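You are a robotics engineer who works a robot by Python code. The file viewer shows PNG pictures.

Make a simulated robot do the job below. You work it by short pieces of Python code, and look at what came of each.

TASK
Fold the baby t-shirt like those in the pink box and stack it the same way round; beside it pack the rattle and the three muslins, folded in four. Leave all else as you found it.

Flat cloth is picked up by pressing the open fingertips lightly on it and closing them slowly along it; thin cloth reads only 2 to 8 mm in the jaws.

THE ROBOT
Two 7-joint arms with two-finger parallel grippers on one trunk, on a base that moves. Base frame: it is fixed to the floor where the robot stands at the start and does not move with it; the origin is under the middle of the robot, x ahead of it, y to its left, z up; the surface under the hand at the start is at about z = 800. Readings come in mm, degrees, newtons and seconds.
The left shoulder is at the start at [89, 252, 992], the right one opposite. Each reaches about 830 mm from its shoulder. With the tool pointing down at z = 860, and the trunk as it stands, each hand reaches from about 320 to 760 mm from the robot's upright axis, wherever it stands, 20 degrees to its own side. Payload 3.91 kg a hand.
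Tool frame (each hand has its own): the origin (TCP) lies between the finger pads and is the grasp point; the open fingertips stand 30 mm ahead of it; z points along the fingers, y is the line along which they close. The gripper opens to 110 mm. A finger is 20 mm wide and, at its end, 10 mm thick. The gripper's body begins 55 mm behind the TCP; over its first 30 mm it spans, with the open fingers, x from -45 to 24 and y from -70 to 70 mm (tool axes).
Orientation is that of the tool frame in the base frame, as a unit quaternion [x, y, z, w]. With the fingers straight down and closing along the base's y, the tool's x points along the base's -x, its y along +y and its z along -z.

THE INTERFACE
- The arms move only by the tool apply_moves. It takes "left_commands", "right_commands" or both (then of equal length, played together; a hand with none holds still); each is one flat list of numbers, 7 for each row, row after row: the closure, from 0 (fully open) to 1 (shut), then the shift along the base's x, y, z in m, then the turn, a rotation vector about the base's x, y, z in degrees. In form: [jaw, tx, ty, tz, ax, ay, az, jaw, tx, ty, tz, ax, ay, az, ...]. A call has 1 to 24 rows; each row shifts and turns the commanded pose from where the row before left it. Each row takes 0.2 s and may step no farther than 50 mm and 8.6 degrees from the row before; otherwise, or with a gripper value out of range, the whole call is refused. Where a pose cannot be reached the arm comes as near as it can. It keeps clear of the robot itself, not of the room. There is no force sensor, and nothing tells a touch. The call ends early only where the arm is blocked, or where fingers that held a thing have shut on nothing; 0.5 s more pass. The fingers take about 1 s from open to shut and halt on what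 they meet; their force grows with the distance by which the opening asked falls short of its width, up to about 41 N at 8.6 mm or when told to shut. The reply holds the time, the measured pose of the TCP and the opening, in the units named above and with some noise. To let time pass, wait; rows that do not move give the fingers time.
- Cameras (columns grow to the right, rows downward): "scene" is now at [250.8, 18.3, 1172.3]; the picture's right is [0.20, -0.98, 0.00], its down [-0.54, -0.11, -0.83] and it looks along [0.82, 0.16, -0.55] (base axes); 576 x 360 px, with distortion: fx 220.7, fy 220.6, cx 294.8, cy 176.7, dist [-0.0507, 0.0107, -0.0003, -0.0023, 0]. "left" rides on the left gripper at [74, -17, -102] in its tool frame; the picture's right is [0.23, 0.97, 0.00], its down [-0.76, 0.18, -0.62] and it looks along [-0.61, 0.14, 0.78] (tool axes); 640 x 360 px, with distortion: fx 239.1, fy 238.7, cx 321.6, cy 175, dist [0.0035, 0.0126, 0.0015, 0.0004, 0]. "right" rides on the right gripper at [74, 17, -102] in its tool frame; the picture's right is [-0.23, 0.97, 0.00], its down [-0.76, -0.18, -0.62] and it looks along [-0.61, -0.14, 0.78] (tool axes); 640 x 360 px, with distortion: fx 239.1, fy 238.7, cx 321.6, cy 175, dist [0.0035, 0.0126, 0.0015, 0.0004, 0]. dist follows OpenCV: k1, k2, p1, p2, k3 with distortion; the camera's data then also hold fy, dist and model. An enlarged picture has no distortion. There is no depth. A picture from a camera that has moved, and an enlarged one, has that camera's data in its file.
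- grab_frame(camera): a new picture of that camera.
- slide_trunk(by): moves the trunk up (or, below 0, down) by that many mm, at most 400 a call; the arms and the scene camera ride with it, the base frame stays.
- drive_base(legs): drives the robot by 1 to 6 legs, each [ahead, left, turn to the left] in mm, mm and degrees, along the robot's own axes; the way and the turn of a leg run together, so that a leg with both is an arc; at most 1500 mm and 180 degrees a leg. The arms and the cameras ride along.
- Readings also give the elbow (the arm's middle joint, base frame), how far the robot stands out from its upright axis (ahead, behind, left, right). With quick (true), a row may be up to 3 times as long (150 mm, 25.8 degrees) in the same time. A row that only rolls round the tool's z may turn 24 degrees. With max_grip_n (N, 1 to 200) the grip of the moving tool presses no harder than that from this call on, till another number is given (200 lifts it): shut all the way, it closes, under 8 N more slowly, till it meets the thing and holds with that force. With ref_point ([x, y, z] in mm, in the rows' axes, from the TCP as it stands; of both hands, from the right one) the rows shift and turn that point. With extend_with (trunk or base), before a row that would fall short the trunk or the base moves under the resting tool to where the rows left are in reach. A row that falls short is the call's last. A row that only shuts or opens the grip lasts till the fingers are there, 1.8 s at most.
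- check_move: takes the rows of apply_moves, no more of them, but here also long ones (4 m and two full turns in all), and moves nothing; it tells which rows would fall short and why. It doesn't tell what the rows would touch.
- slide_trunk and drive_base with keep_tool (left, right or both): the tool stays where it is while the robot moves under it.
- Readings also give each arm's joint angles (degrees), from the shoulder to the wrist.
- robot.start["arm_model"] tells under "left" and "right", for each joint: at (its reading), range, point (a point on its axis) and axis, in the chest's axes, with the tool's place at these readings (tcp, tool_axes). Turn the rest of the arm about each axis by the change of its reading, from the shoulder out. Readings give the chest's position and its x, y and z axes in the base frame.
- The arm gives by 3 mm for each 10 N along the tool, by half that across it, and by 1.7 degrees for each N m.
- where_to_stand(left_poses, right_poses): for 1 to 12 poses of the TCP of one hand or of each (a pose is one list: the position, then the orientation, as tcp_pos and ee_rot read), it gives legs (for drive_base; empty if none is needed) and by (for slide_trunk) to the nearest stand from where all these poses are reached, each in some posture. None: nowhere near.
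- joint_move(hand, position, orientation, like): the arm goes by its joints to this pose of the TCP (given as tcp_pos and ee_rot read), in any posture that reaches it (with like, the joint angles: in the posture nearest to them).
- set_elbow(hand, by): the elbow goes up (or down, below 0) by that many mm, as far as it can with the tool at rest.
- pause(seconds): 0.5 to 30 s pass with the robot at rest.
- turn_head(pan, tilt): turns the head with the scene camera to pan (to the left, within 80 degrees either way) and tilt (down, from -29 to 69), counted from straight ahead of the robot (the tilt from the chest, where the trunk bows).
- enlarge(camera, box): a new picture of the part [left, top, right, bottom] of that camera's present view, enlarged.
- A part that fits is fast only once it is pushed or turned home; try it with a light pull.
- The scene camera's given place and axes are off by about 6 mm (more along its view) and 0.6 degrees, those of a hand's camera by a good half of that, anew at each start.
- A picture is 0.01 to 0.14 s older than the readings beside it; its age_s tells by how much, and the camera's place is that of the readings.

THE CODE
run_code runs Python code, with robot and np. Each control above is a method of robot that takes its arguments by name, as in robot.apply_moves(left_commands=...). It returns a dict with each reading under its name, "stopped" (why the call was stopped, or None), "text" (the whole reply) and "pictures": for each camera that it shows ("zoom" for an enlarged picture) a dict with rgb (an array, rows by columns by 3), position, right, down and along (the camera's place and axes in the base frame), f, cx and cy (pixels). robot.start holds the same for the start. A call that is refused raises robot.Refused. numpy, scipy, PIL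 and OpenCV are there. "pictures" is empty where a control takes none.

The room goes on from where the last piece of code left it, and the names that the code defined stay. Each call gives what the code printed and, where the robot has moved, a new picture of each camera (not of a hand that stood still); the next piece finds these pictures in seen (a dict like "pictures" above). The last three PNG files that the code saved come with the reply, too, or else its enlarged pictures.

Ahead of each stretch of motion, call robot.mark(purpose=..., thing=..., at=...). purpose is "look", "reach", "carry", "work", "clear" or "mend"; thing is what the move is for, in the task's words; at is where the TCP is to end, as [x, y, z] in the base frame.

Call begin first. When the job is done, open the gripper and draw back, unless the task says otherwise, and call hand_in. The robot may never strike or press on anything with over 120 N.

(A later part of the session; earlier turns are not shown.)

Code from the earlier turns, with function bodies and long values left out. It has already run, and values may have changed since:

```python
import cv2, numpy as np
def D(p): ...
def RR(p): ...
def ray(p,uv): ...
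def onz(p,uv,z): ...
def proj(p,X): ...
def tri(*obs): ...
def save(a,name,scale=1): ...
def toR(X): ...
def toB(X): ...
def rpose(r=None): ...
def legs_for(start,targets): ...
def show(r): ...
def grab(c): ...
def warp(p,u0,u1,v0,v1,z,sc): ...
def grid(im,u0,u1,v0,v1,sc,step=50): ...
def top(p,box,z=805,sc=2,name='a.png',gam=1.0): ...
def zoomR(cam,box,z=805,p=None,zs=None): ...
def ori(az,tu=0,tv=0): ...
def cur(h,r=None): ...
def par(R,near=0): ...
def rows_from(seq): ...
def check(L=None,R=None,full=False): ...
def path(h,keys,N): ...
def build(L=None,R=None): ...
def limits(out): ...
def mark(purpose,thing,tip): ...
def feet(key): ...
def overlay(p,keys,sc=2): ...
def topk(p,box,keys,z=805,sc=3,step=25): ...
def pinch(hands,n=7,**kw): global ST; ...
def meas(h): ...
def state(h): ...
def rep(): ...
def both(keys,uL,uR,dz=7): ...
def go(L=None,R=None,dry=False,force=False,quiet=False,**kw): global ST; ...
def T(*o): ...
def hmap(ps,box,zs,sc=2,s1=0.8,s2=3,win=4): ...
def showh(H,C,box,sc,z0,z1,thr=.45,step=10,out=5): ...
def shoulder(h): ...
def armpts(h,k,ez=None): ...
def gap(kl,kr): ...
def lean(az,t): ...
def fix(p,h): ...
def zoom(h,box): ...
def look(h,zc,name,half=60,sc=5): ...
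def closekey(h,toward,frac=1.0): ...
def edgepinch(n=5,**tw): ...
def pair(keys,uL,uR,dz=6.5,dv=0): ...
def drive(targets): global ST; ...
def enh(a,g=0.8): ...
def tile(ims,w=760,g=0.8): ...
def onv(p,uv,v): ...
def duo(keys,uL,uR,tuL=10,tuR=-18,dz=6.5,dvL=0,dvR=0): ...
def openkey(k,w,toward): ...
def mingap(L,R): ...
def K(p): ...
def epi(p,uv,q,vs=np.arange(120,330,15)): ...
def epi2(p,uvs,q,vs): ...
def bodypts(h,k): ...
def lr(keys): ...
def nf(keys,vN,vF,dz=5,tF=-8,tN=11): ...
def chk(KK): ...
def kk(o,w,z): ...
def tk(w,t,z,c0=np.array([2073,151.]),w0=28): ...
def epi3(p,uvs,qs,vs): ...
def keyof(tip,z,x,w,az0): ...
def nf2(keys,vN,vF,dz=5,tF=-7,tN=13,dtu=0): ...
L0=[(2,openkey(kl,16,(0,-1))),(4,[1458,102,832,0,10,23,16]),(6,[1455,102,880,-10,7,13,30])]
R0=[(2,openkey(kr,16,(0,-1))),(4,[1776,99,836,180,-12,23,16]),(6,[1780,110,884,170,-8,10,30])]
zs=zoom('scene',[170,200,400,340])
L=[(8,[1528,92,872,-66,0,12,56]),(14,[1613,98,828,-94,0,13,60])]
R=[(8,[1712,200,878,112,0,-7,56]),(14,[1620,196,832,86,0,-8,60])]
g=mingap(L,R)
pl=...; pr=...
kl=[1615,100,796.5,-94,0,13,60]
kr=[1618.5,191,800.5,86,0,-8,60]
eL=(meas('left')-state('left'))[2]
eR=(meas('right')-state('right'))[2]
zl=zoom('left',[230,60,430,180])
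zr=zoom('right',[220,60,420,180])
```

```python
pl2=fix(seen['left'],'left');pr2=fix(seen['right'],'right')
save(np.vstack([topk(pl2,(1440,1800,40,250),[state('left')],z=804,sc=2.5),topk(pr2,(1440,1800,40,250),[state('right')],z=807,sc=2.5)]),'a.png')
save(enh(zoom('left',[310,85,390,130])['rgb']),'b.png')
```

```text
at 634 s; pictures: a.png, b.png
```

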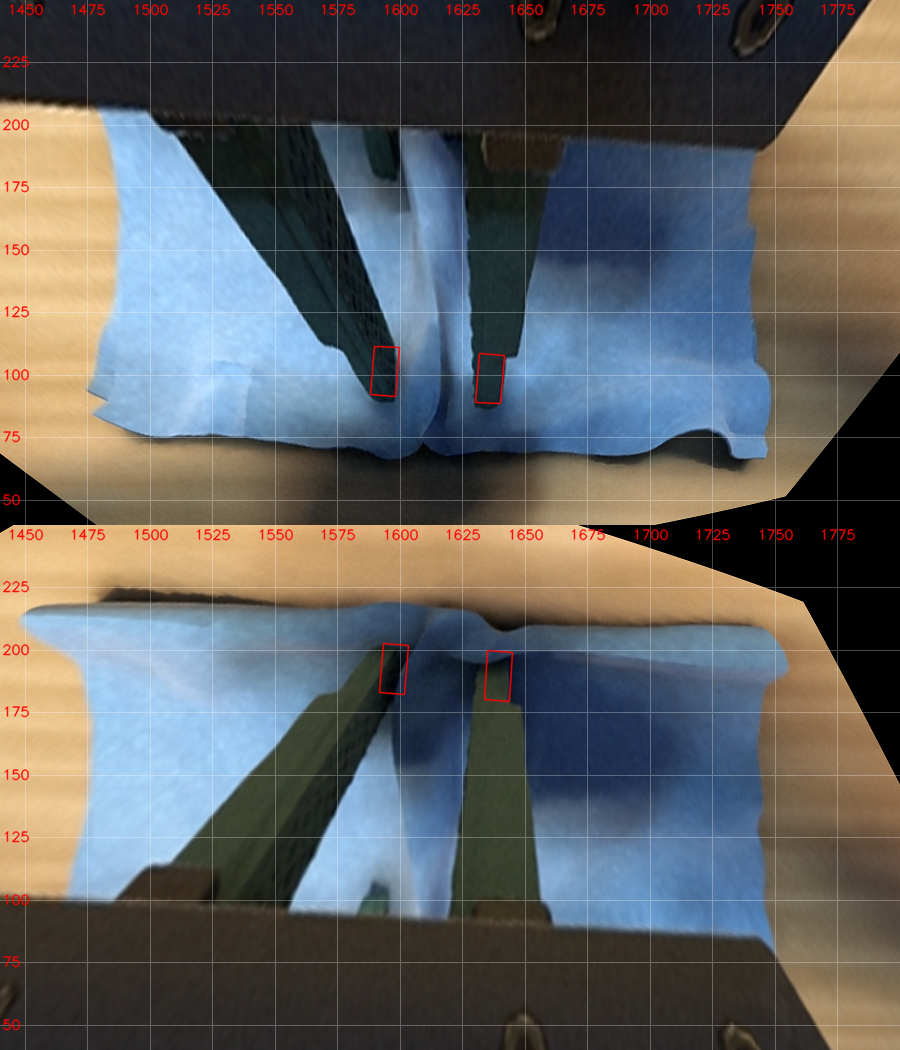

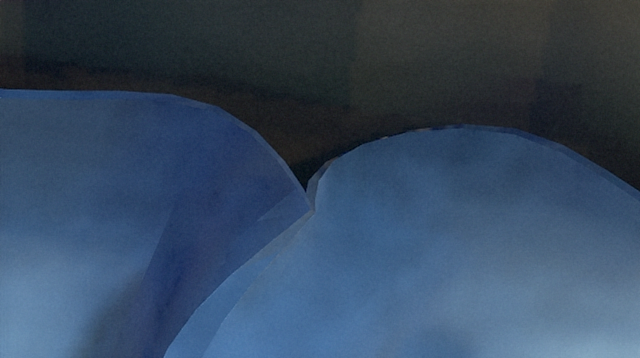

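```python
def upk(k,dz,w): return k[:2]+[k[2]+dz]+k[3:6]+[w]
go(L=[(5,upk(kl,1.5,0)),(7,upk(kl,3,0))],R=[(5,upk(kr,1.5,0)),(7,upk(kr,3,0))])
zl=zoom('left',[230,60,430,180]); zr=zoom('right',[220,60,420,180])
save(np.vstack([enh(zl['rgb']),enh(zr['rgb'])]),'a.png')
```

```text
rows 7 t 641.3 stopped None base [1646.01 -358.31   89.7 ] [-249.0, 266.0]
   left [1614.2   99.4  803.4  -93.7    0.1   13.2] err [-0.8 -0.6  3.4] w 3.3 j [130.  21. -89. 117. -99.  92. -88.]
   right [1617.3  190.1  806.1   86.1    0.1   -8. ] err [-1.2 -0.9  2.5] w 2.4 j [131.   2. -92.  67. -78.  94.  69.]
at 641 s; pictures: scene, right, left, a.png
```

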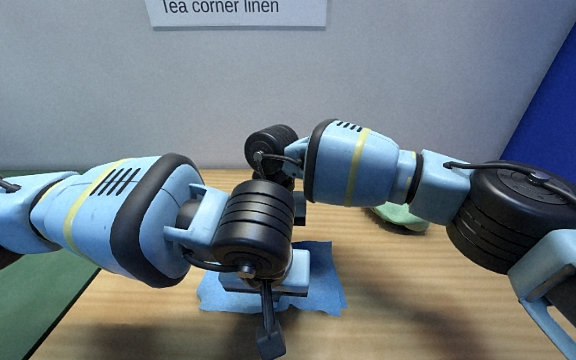

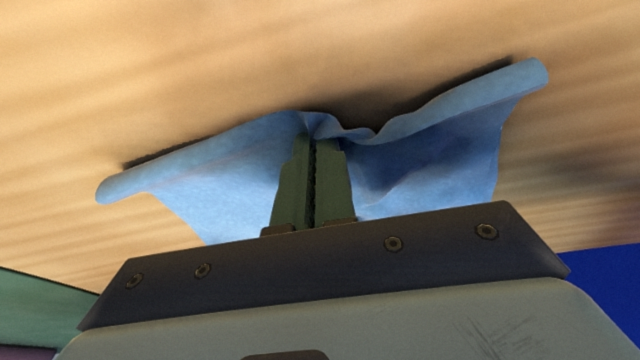

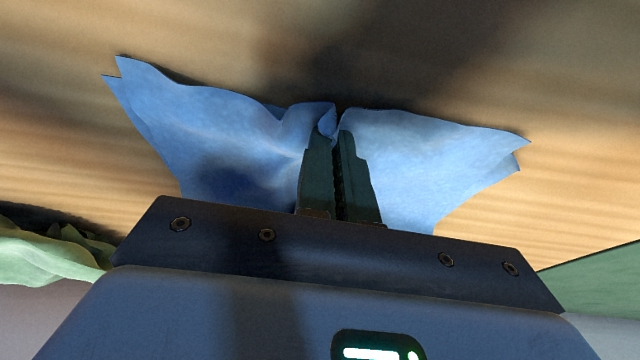

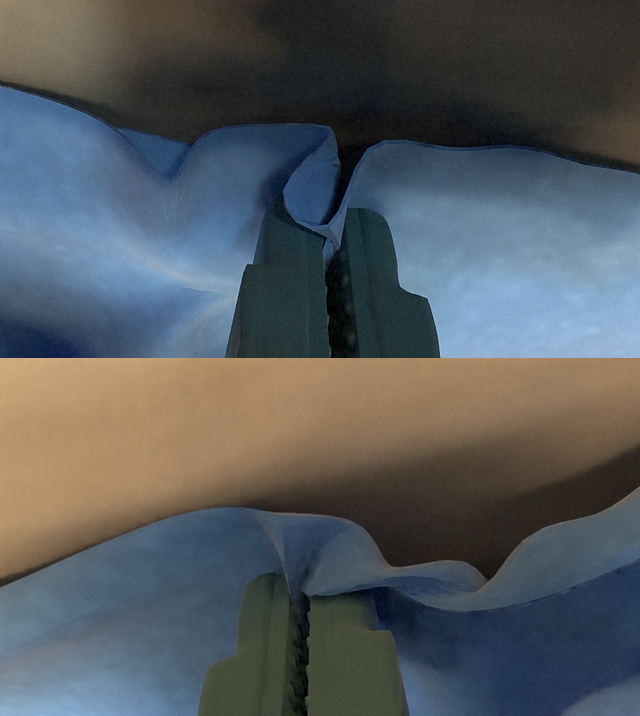

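```python
L=[(5,[1614,99,850,-94,0,14,0]),(11,[1622,90,950,-92,3,14,0]),(15,[1660,66,1015,-90,7,14,0])]
R=[(5,[1619,192,854,86,0,-8,0]),(11,[1625,183,954,88,-2,-7,0]),(15,[1660,159,1019,90,-3,-7,0])]
g=mingap(L,R);print(g)
if g[0]>18:
    mark('work','three muslins',L[-1][1]); go(L=L,R=R)
    zs=zoom('scene',[220,170,400,330]); save(enh(zs['rgb']),'a.png')
    zl=zoom('left',[220,0,440,200]); zr=zoom('right',[210,0,430,200])
    save(np.vstack([enh(zl['rgb']),enh(zr['rgb'])]),'b.png')
```

```text
(30, 'body', 'body', 0)
rows 15 t 644.9 stopped None base [1646.11 -358.29   89.7 ] [-249.0, 266.0]
   left [1658.7   66.9 1016.2  -90.     6.9   14.3] err [-1.3  0.9  1.2] w 3.1 j [149.  14. -71. 105. -76. 102. -85.]
   right [1659.4  157.7 1019.5   90.    -2.5   -7.4] err [-0.6 -1.3  0.5] w 2.4 j [149.   8. -80.  67. -65. 111.  67.]
at 647 s; pictures: scene, right, left, a.png, b.png
```

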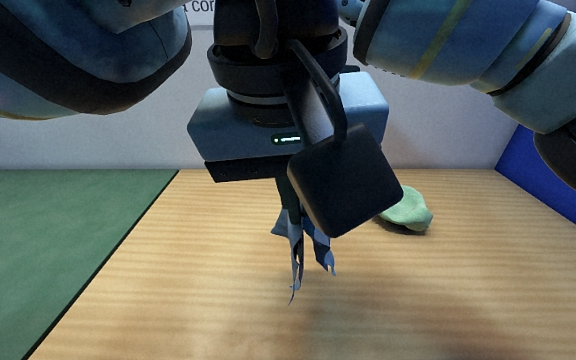

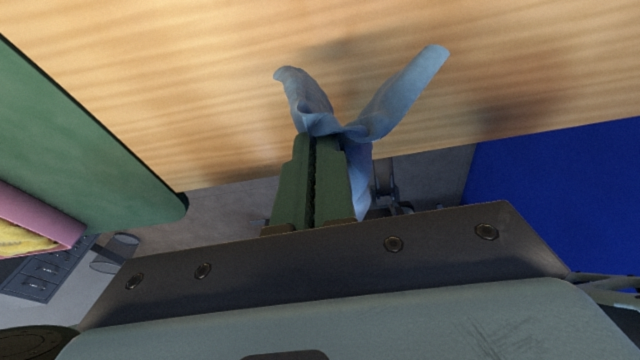

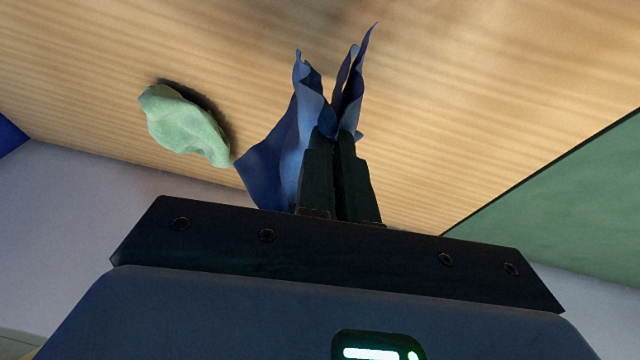

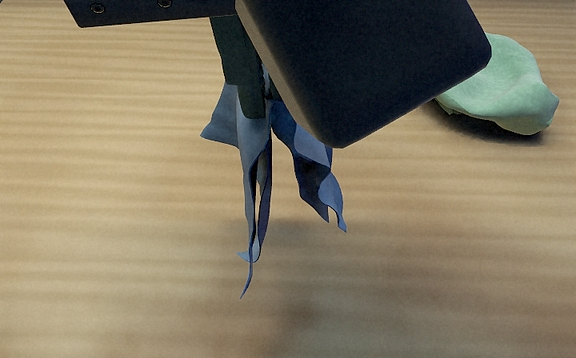

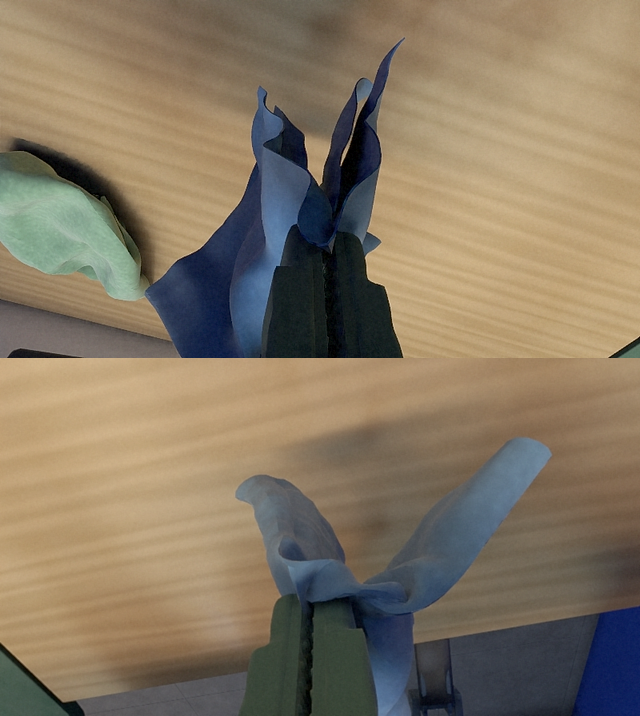

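```python
import inspect
print(state('left'), state('right'))
```

```text
[1660.   66. 1015.  -90.    7.   14.    0.] [1660.  159. 1019.   90.   -3.   -7.    0.]
at 647 s; pictures: none, as the robot has not moved
```

```python
ps=grab('scene'); pl=grab('left'); pr=grab('right')
save(ps['rgb'],'s.png',2); save(pl['rgb'],'l.png',2); save(pr['rgb'],'r.png',2)
```

```text
at 647 s; pictures: s.png, l.png, r.png
```

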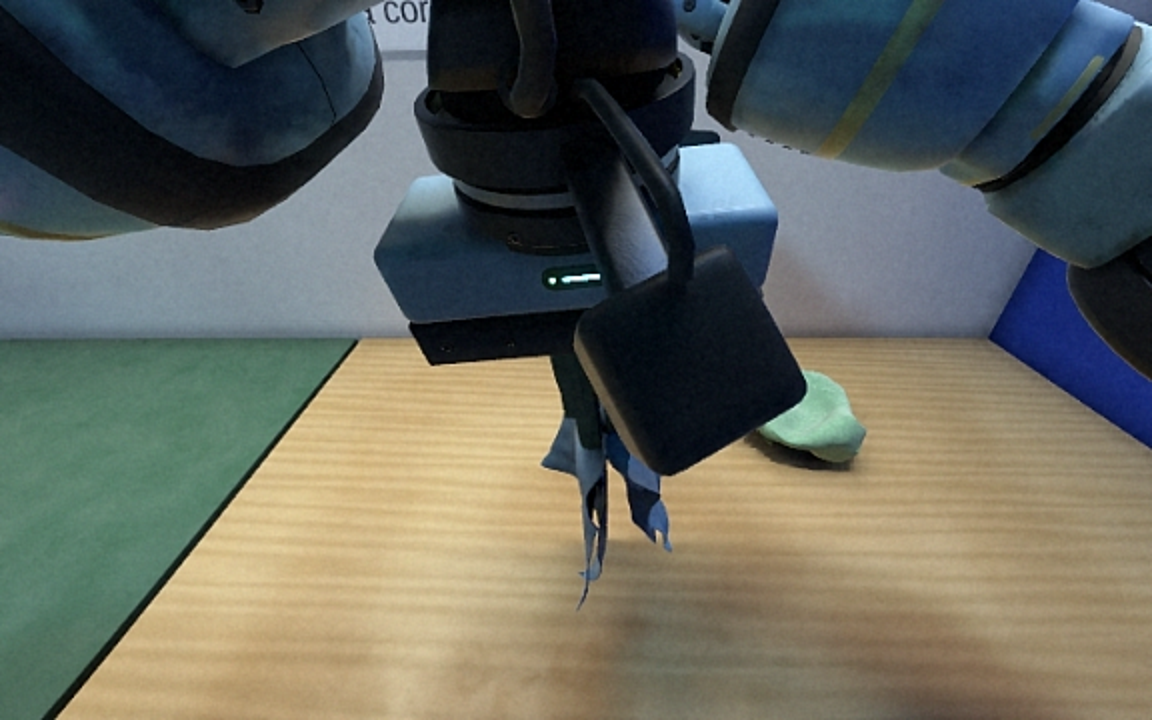

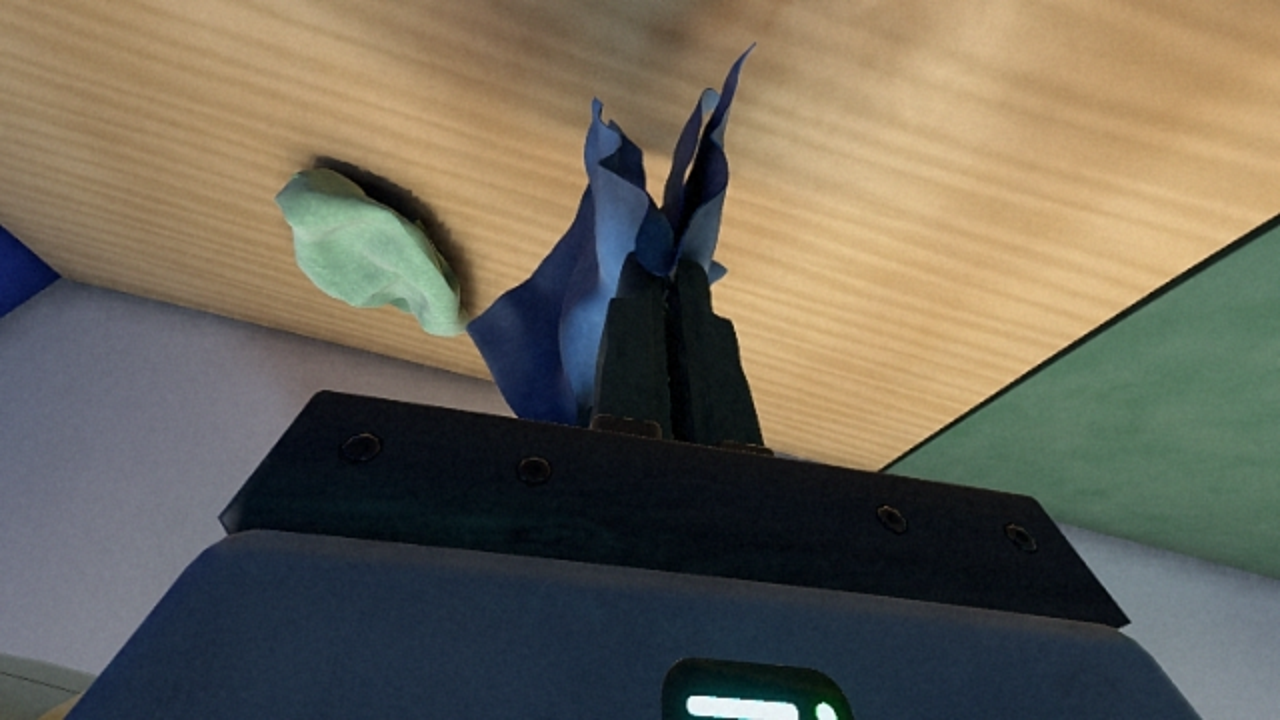

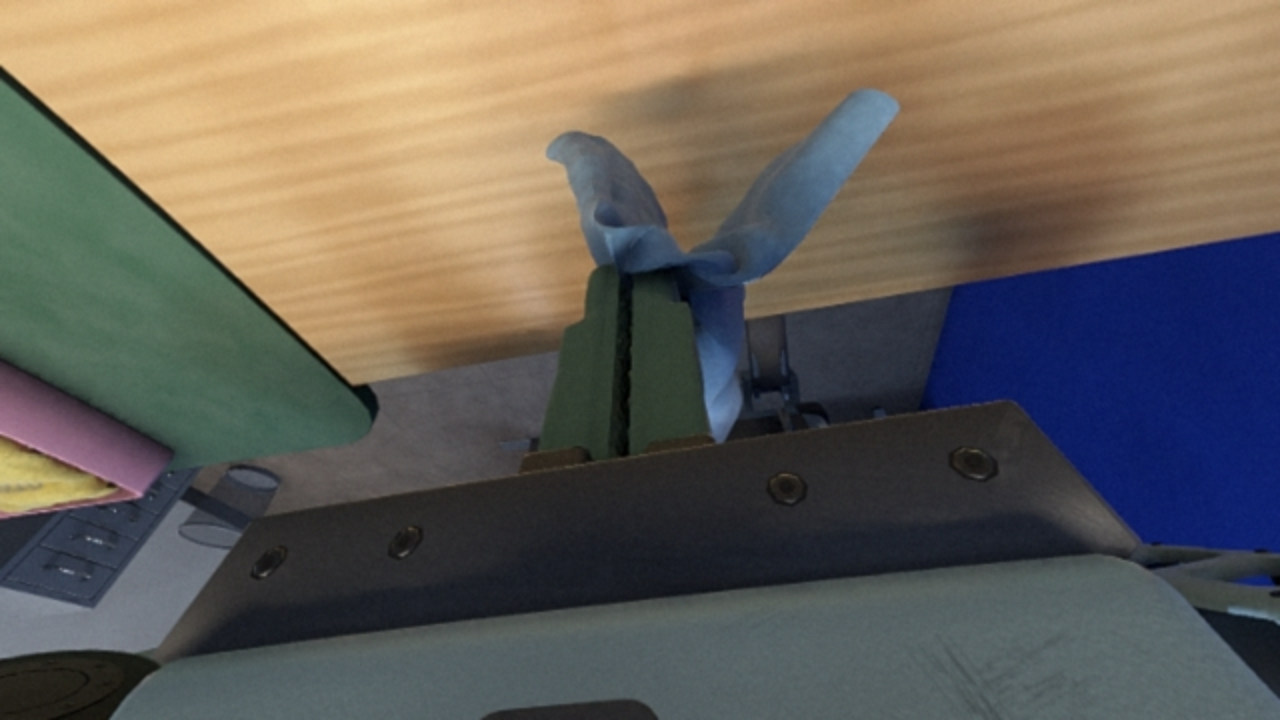

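```python
L_=fix(pl,'left');R_=fix(pr,'right')
print('-u outer near', T((ps,(578,610),2),(L_,(756,42),2)))
print('-u inner near', T((ps,(582,574),2),(L_,(710,88),2)))
print('+u near', T((ps,(670,551),2),(L_,(597,97),2)))
print('-u far', T((ps,(541,464),2),(L_,(726,272),2),(R_,(548,150),2)))
print('+u far', T((L_,(468,327),2),(R_,(880,92),2)))
z1=zoom('scene',[240,190,380,320]); z2=zoom('left',[220,0,420,180])
save(enh(z1['rgb'],0.7),'z1.png'); save(enh(z2['rgb'],0.7),'z2.png')
print(z1['rgb'].shape,z2['rgb'].shape)
```

```text
-u outer near (array([1642.08,   30.4 ,  910.58]), array([1.7, 1.7]))
-u inner near (array([1649.1 ,   51.49,  911.79]), array([6.6, 6.6]))
+u near (array([1701.2 ,   67.89,  911.95]), array([1.4, 1.4]))
-u far (array([1608.9 ,  157.86,  897.19]), array([2.2, 2.8, 0.6]))
+u far (array([1744.27,  179.2 ,  972.03]), array([1.4, 1.4]))
(358, 576, 3) (358, 640, 3)
at 647 s; pictures: z1.png, z2.png
```

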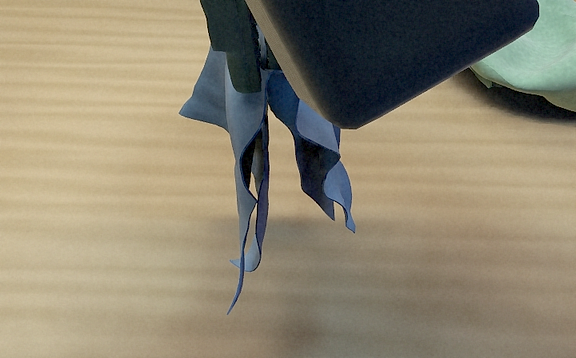

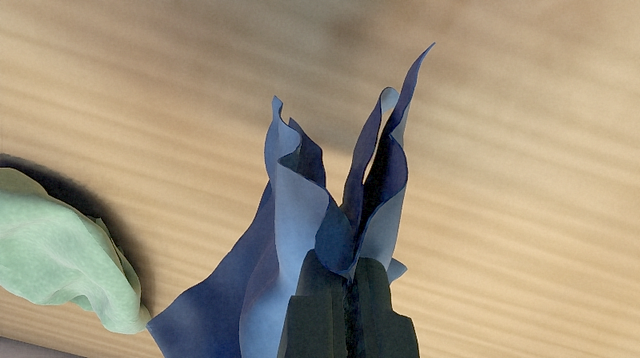

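```python
mark('carry','three muslins',[566,-56,830])
drive([(1560,-490,90),(562,-490,90)])
print(rpose(), state('left'), state('right'))
```

```text
t 656.7 stopped None base [ 559.19 -486.95   89.8 ] [-248.0, 266.0]
   left [ 571.5  -64.5 1016.3  -89.9    6.9   14.3] err [0. 0. 0.] w 3.1 j [149.  14. -71. 105. -76. 102. -84.]
   right [ 571.4   26.2 1019.9   90.2   -2.7   -7.1] err [0. 0. 0.] w 2.4 j [149.   8. -80.  68. -65. 110.  67.]
[ 559.19 -486.95   89.8 ] [ 571.49  -64.46 1016.34  -89.89    6.85   14.3     0.  ] [ 571.39   26.24 1019.86   90.18   -2.73   -7.11    0.  ]
at 657 s; pictures: scene, right, left
```

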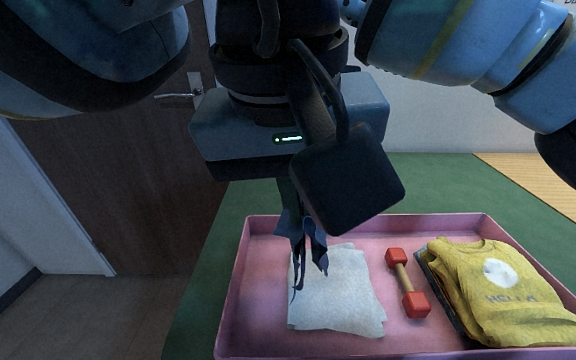

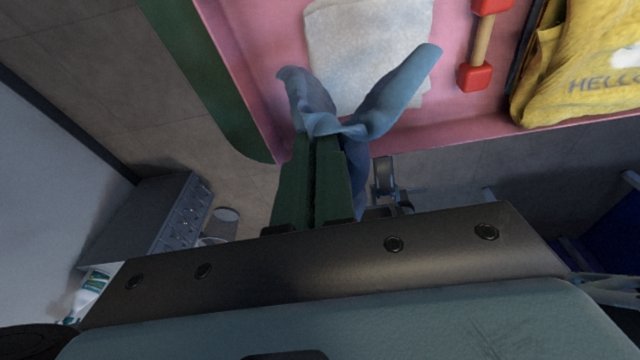

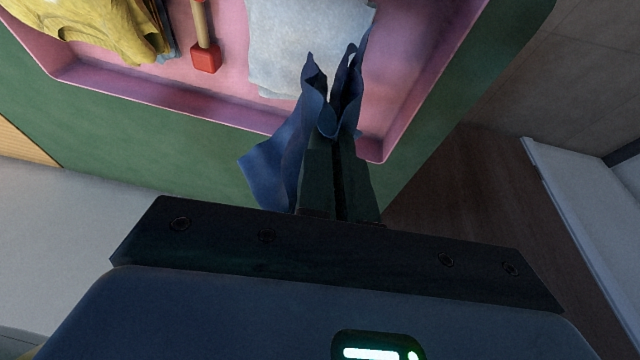

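```python
lay=[(6,690,990,10,0),(9,716,948,14,0),(12,679,922,17,0),(16,624,880,22,0),(20,566,831,26,0)]
P=nf2(lay,-56,36,dz=4,tF=-7,tN=14,dtu=1)
off=[7,6,5,3,0]
P['R']=[(n,k[:4]+[k[4]-o]+k[5:]) for (n,k),o in zip(P['R'],off)]
print(P)
print(mingap(P['L'],P['R']))
go(dry=True,**P)
b=bodypts('left',np.array(P['L'][-1][1])); print(b[np.argsort(b[:,2])[:6]])
```

```text
{'L': [(6, [690, -56, 990, -90, 11, 14, 0]), (9, [716, -56, 948, -90, 15, 14, 0]), (12, [679, -56, 922, -90, 18, 14, 0]), (16, [624, -56, 880, -90, 23, 14, 0]), (20, [566, -56, 831, -90, 27, 14, 0])], 'R': [(6, [690, 36, 994, 90, 3, -7, 0]), (9, [716, 36, 952, 90, 8, -7, 0]), (12, [679, 36, 926, 90, 12, -7, 0]), (16, [624, 36, 884, 90, 19, -7, 0]), (20, [566, 36, 835, 90, 26, -7, 0])]}
(26, 'body', 'body', 19)
NOT MOVED 20 {'left': (23.7, 1.5), 'right': (24.2, 2.1)} every row is in reach
[[ 466.74  -95.17  867.25]
 [ 462.86  -28.18  883.33]
 [ 453.26 -102.16  893.12]
 [ 513.24 -180.77  908.94]
 [ 449.38  -35.17  909.2 ]
 [ 510.99 -141.93  918.26]]
at 659 s; pictures: scene
```

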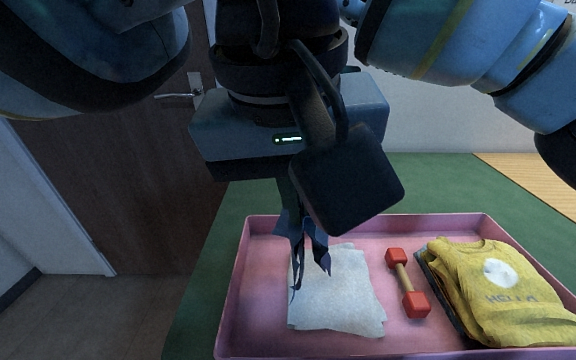

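```python
lay=[(6,690,990,10,0),(9,716,948,14,0),(12,682,922,17,0)]
P=nf2(lay,-56,36,dz=4,tF=-7,tN=14,dtu=1)
P['R']=[(n,k[:4]+[k[4]-o]+k[5:]) for (n,k),o in zip(P['R'],[7,6,5])]
r=go(**P)
z1=zoom('scene',[270,170,450,350]); z2=zoom('left',[200,0,460,200]); z3=zoom('right',[200,0,500,200])
save(enh(z1['rgb'],0.7),'z1.png',2); save(enh(z2['rgb'],0.7),'z2.png',2); save(enh(z3['rgb'],0.7),'z3.png',2)
```

```text
rows 12 t 661.6 stopped None base [ 559.19 -486.95   89.8 ] [-248.0, 266.0]
   left [681.4 -55.8 922.1 -90.1  18.1  14.1] err [-0.6  0.2  0.1] w 3.1 j [139.   4. -78. 103. -92.  84. -78.]
   right [682.1  35.3 925.6  89.8  11.9  -7.2] err [ 0.1 -0.7 -0.4] w 2.4 j [148.  20. -96.  84. -69. 108.  64.]
at 662 s; pictures: scene, right, left, z1.png, z2.png, z3.png
```

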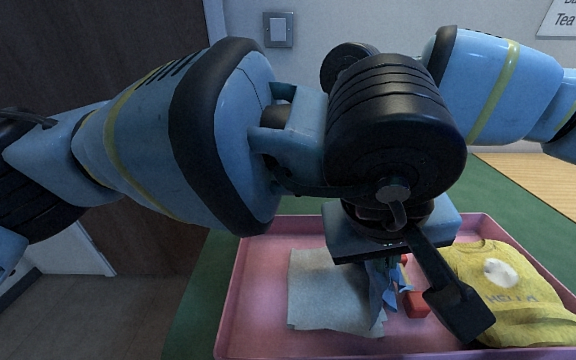

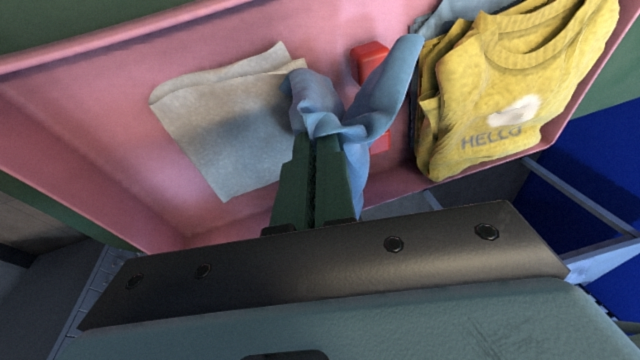

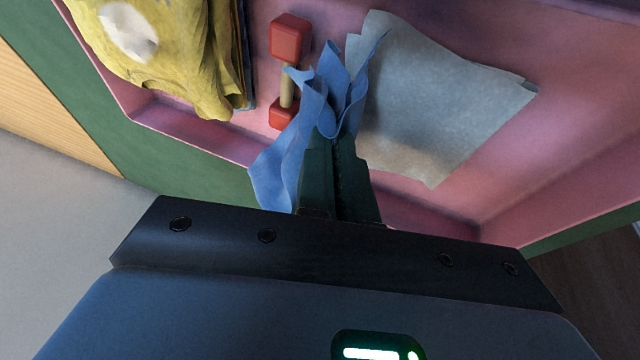

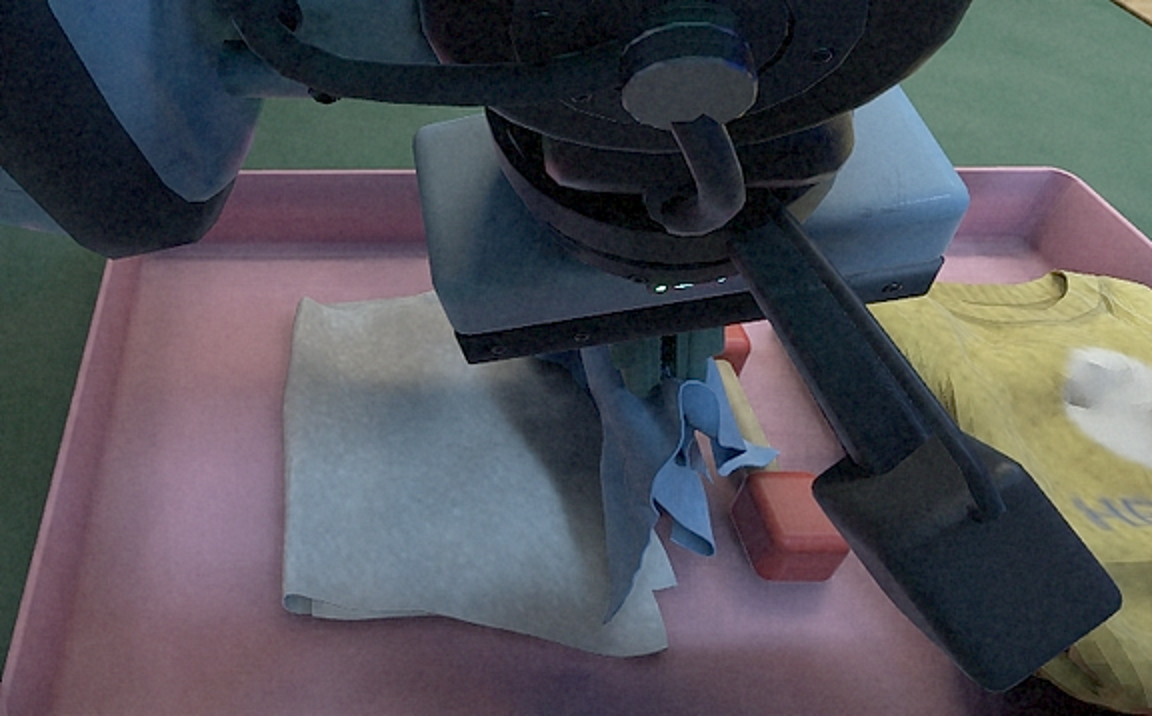

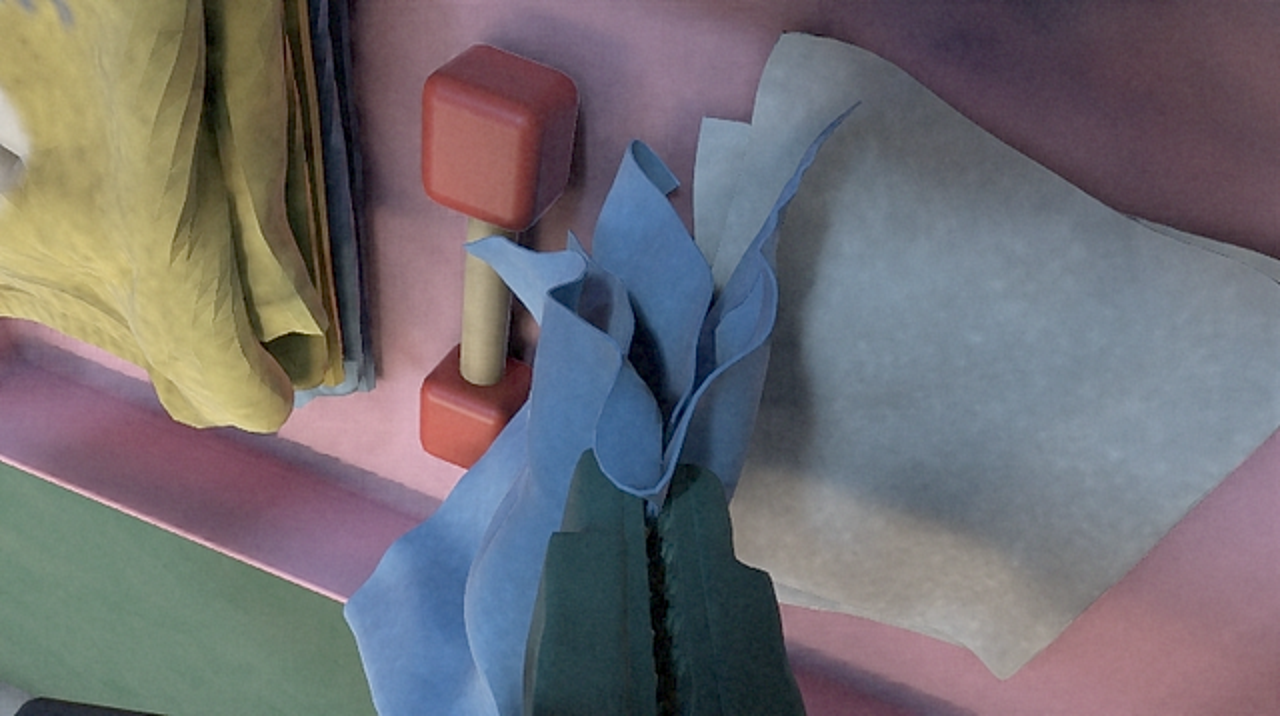

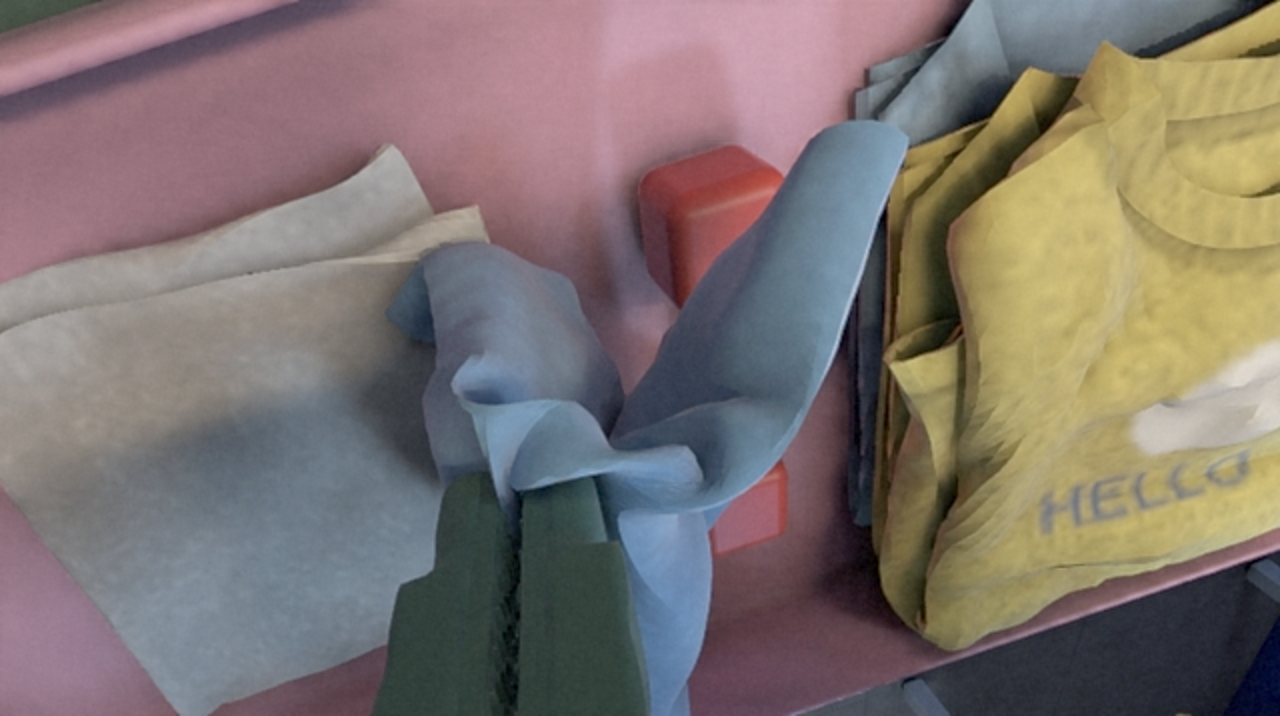

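```python
print('near outer',T((z1,(603,624),2),(z2,(860,101),2)))
print('near inner',T((z1,(672,541),2),(z2,(678,186),2)))
print('near inner low',T((z1,(712,553),2),(z2,(635,141),2)))
print('+u near',T((z1,(778,452),2),(z2,(465,248),2)))
print('far', toR(onz(z3,(388/2,315/2),816)), T((z1,(535,355),2),(z3,(388,315),2)))
print('+u far',T((z2,(345,608),2),(z3,(880,125),2)))
```

```text
near outer (array([674.2 , -82.68, 794.71]), array([1.9, 1.9]))
near inner (array([713.78, -48.84, 791.75]), array([0.5, 0.5]))
near inner low (array([726.6 , -57.57, 797.61]), array([1.5, 1.5]))
+u near (array([769.39, -17.84, 807.71]), array([0.3, 0.3]))
far [664.43  29.64 816.  ] (array([666.57,  28.3 , 814.6 ]), array([2.3, 2.3]))
+u far (array([765.09,  65.39, 888.86]), array([0.7, 0.7]))
at 662 s; pictures: none, as the robot has not moved
```

```python
lay=[(4,625,923,19,0),(7,580,919,20,0),(10,549,882,21,0),(12,537,852,21,0),(14,534,826,21,0)]
P=nf2(lay,-56,36,dz=4,tF=-7,tN=14,dtu=1)
P['R']=[(n,k[:4]+[k[4]-o]+k[5:]) for (n,k),o in zip(P['R'],[4,3,2,1,1])]
print(mingap(P['L'],P['R']))
go(dry=True,**P)
for h,kk in (('left',P['L']),('right',P['R'])):
    b=bodypts(h,np.array(kk[-1][1])); print(b[np.argsort(b[:,2])[:4]])
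```

```text
(27, 'body', 'body', 11)
NOT MOVED 14 {'left': (17.9, 0.6), 'right': (18.0, 0.9)} every row is in reach
[[ 438.66  -96.13  870.72]
 [ 435.47  -29.15  887.01]
 [ 427.53 -103.21  897.67]
 [ 489.47 -181.16  908.33]]
[[439.72  68.5  882.51]
 [438.27   0.01 890.75]
 [429.49  72.08 910.48]
 [428.03   3.59 918.72]]
at 662 s; pictures: scene
```

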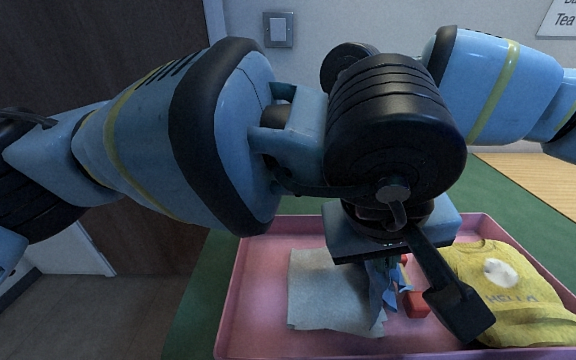

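```python
r=go(L=P['L'][:3],R=P['R'][:3])
z1=zoom('scene',[240,190,440,350]); z2=zoom('left',[140,0,440,200]); z3=zoom('right',[240,0,540,200])
save(enh(z1['rgb'],0.7),'z1.png',2); save(enh(z2['rgb'],0.7),'z2.png',2); save(enh(z3['rgb'],0.7),'z3.png',2)
```

```text
rows 10 t 664.6 stopped None base [ 559.19 -486.95   89.8 ] [-248.0, 266.0]
   left [548.2 -55.7 881.7 -90.2  21.9  14.1] err [-0.8  0.3 -0.3] w 3.1 j [131.  30. -77. 126. -95.  80. -82.]
   right [548.7  36.4 885.   90.   18.8  -7. ] err [-0.3  0.4 -1. ] w 2.4 j [ 146.   -6. -102.   62.  -68.  107.   66.]
at 666 s; pictures: scene, right, left, z1.png, z2.png, z3.png
```

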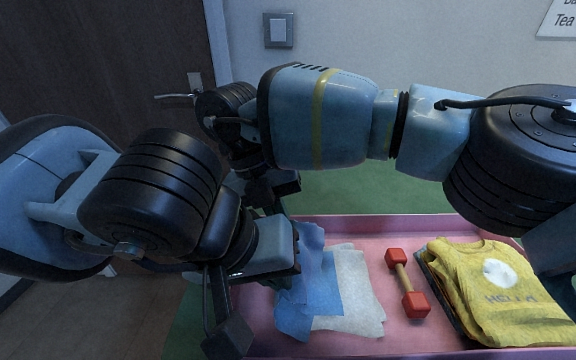

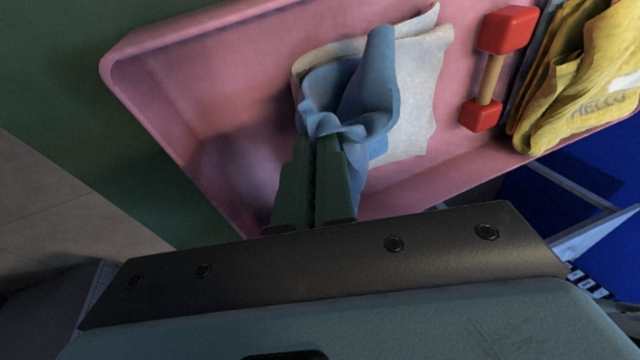

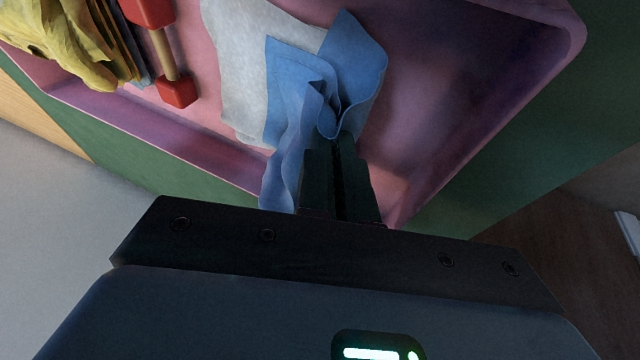

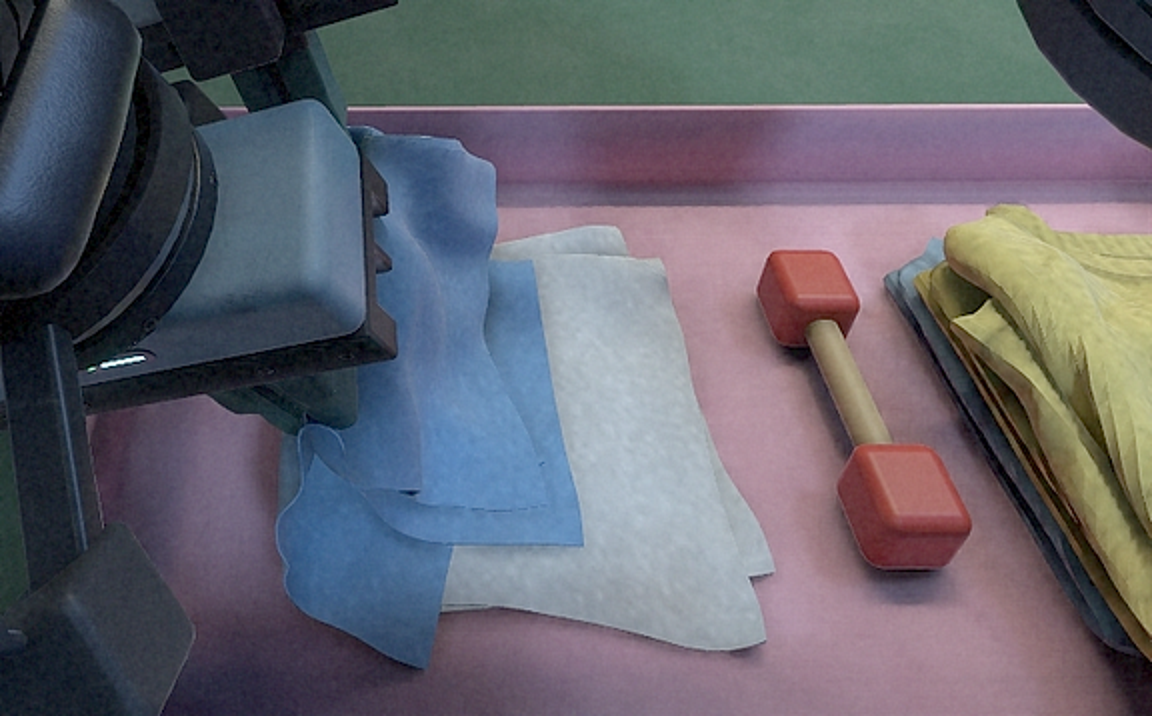

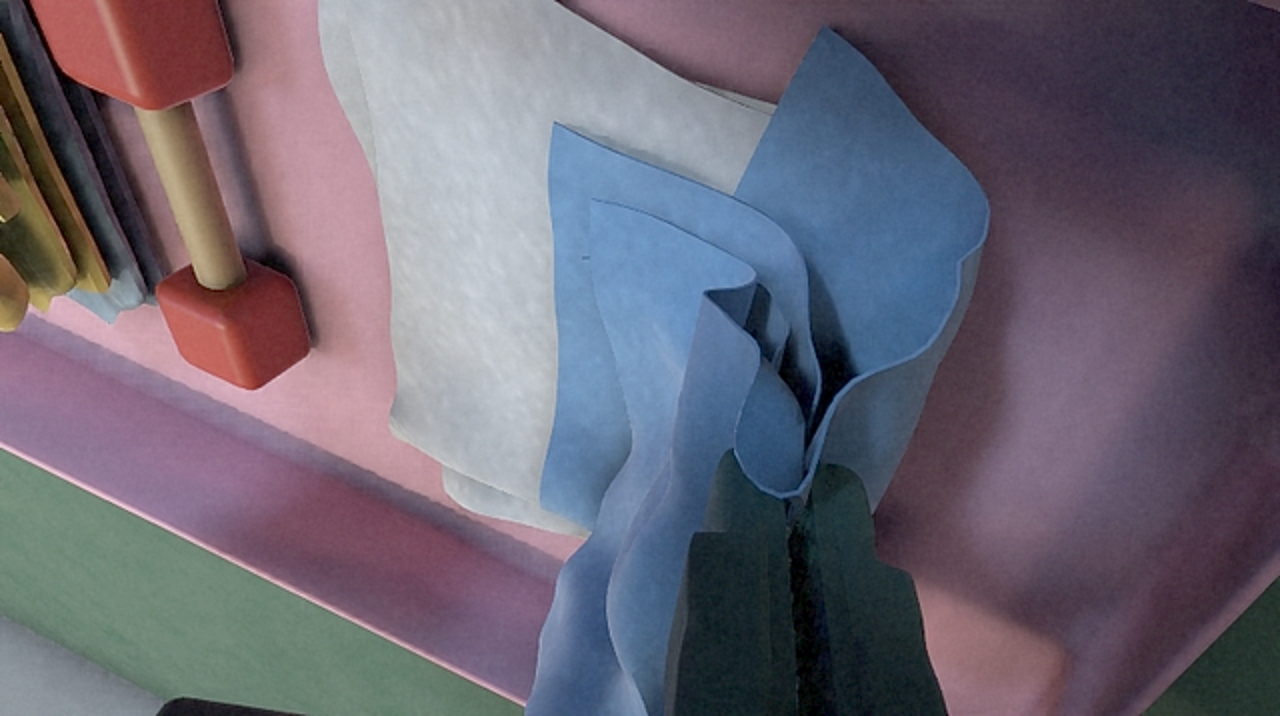

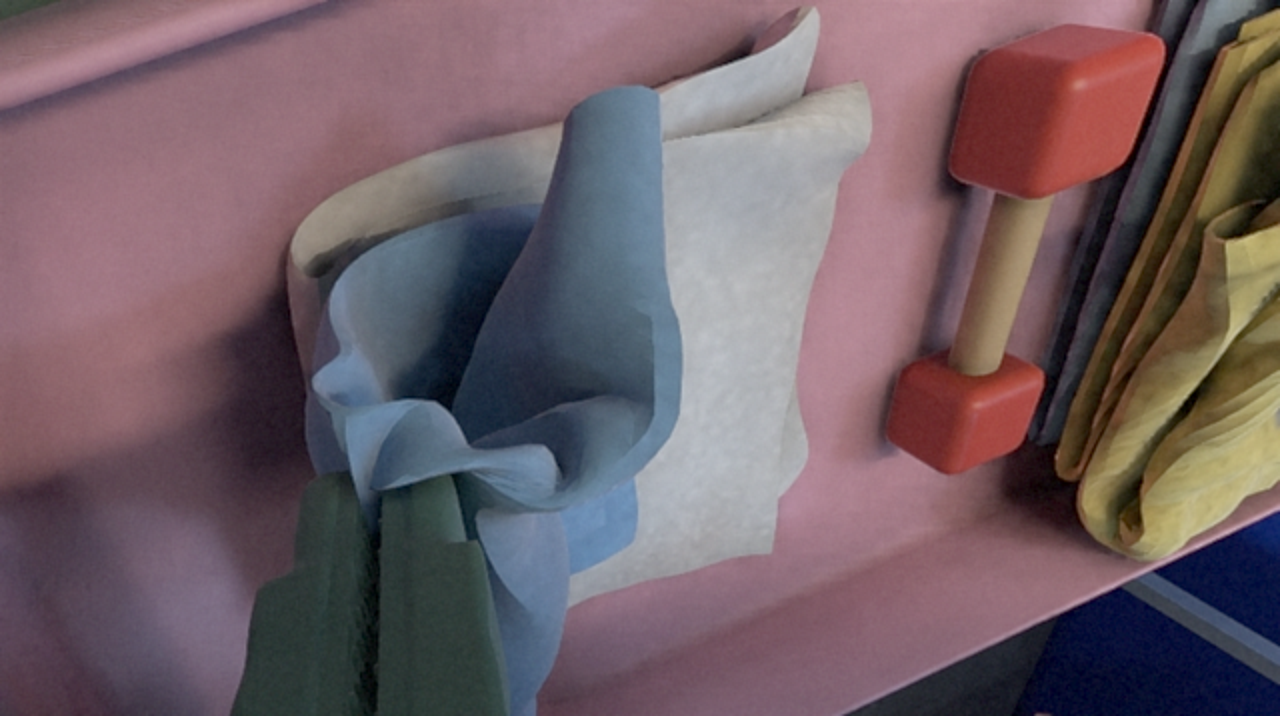

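```python
f=lambda p,uv,z: np.round(toR(onz(p,np.array(uv)/2,z)),0)
for nm,a,b,z in [('C1',(428,668),(826,27),808),('C2',(582,545),(554,122),818),('C3',(544,464),(585,258),819),('C4',(551,506),(592,200),820),('far bottom',(533,262),(543,505),820),('white near +u',(765,640),None,810),('white far',(665,260),(392,430),825)]:
    print(nm,f(z1,a,z), f(z2,b,z) if b else '', T((z1,a,2),(z2,b,2)) if b else '')
print('top far',T((z1,(495,165),2),(z3,(660,95),2)),T((z1,(460,140),2),(z3,(615,87),2)))
top(z1,(480,780,-140,110),z=816,sc=3,name='a.png',gam=0.8);
```

```text
C1 [ 578. -101.  808.] [ 580. -102.  808.] (array([ 577.26, -104.75,  817.01]), array([0.4, 0.4]))
C2 [634. -68. 818.] [634. -70. 818.] (array([633.43, -69.78, 818.75]), array([0.9, 0.9]))
C3 [625. -41. 819.] [625. -42. 819.] (array([624.86, -41.18, 818.54]), array([0.8, 0.8]))
C4 [625. -56. 820.] [623. -58. 820.] (array([625.52, -54.28, 814.95]), array([0.6, 0.6]))
far bottom [634.  51. 820.] [638.  49. 820.] (array([634.38,  46.35, 824.02]), array([1.8, 1.8]))
white near +u [691. -94. 810.]  
white far [693.  48. 825.] [691.  42. 825.] (array([695.56,  49.26, 820.9 ]), array([2.1, 2.1]))
top far (array([617.71,  76.06, 857.47]), array([0.8, 0.8])) (array([602.43,  82.75, 867.28]), array([1.6, 1.6]))
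at 666 s; pictures: a.png
```

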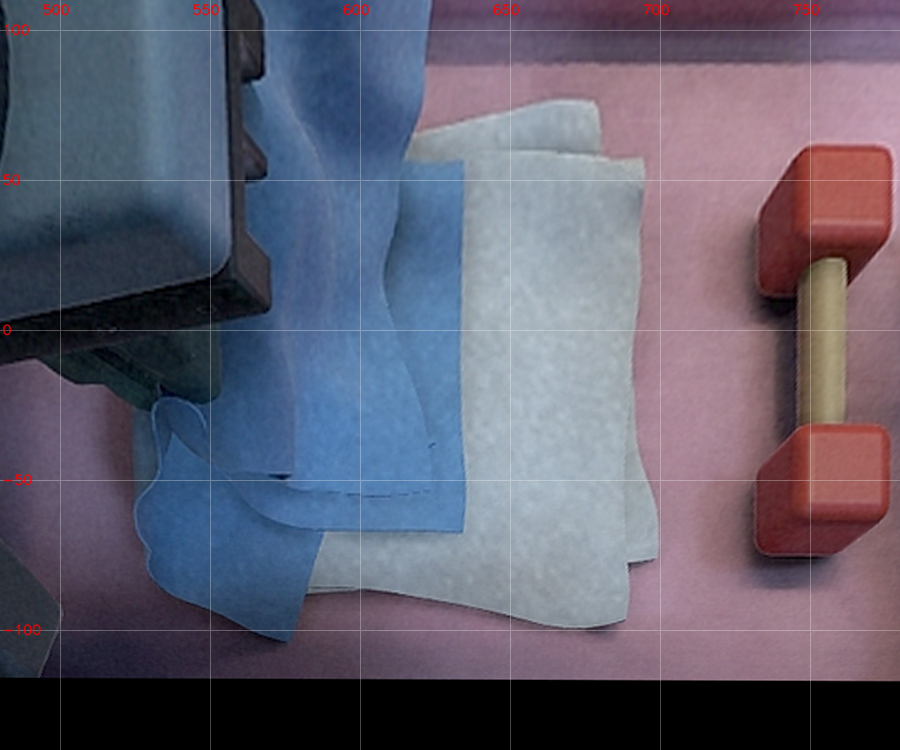

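```python
mark('mend','three muslins',[562,-56,830])
lay=[(3,598,925,23,0),(7,680,968,26,0),(9,716,955,27,0),(12,684,926,27,0)]
P=nf2(lay,-56,36,dz=4,tF=-7,tN=14,dtu=1)
P['R']=[(n,k[:4]+[k[4]-o]+k[5:]) for (n,k),o in zip(P['R'],[2,2,2,2])]
print(mingap(P['L'],P['R']))
if mingap(P['L'],P['R'])[0]>20:
    r=go(**P)
    z1=zoom('scene',[270,170,450,350]); z2=zoom('left',[140,0,440,200]); z3=zoom('right',[220,0,520,200])
    save(enh(z1['rgb'],0.7),'z1.png',2); save(enh(z2['rgb'],0.7),'z2.png',2); save(enh(z3['rgb'],0.7),'z3.png',2)
```

```text
(8, 'body', 'fore', 7)
at 666 s; pictures: none, as the robot has not moved
```

```python
for tl in (20,24,28,32):
  for tr in (14,18,22,26):
    for tF in (-7,-10):
        print(tl,tr,tF,gap(np.array([716,-56,955,-90,tl,14,0.]),np.array([716,36,959,90,tr,tF,0.])),end=' | ')
  print()
```

```text
20 14 -7 (24, 'body', 'fore') | 20 14 -10 (24, 'body', 'fore') | 20 18 -7 (16, 'body', 'fore') | 20 18 -10 (16, 'body', 'fore') | 20 22 -7 (8, 'body', 'fore') | 20 22 -10 (8, 'body', 'fore') | 20 26 -7 (0, 'body', 'fore') | 20 26 -10 (1, 'body', 'fore') | 
24 14 -7 (26, 'body', 'fore') | 24 14 -10 (28, 'body', 'fore') | 24 18 -7 (20, 'body', 'fore') | 24 18 -10 (20, 'body', 'fore') | 24 22 -7 (12, 'body', 'fore') | 24 22 -10 (11, 'body', 'fore') | 24 26 -7 (3, 'body', 'fore') | 24 26 -10 (4, 'body', 'fore') | 
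28 14 -7 (29, 'body', 'body') | 28 14 -10 (32, 'body', 'fore') | 28 18 -7 (23, 'body', 'fore') | 28 18 -10 (25, 'body', 'fore') | 28 22 -7 (16, 'body', 'fore') | 28 22 -10 (16, 'body', 'fore') | 28 26 -7 (7, 'body', 'fore') | 28 26 -10 (7, 'body', 'fore') | 
32 14 -7 (29, 'body', 'body') | 32 14 -10 (34, 'body', 'body') | 32 18 -7 (27, 'body', 'fore') | 32 18 -10 (29, 'body', 'fore') | 32 22 -7 (20, 'body', 'fore') | 32 22 -10 (21, 'body', 'fore') | 32 26 -7 (12, 'body', 'fore') | 32 26 -10 (12, 'body', 'fore') |
at 666 s; pictures: none, as the robot has not moved
```

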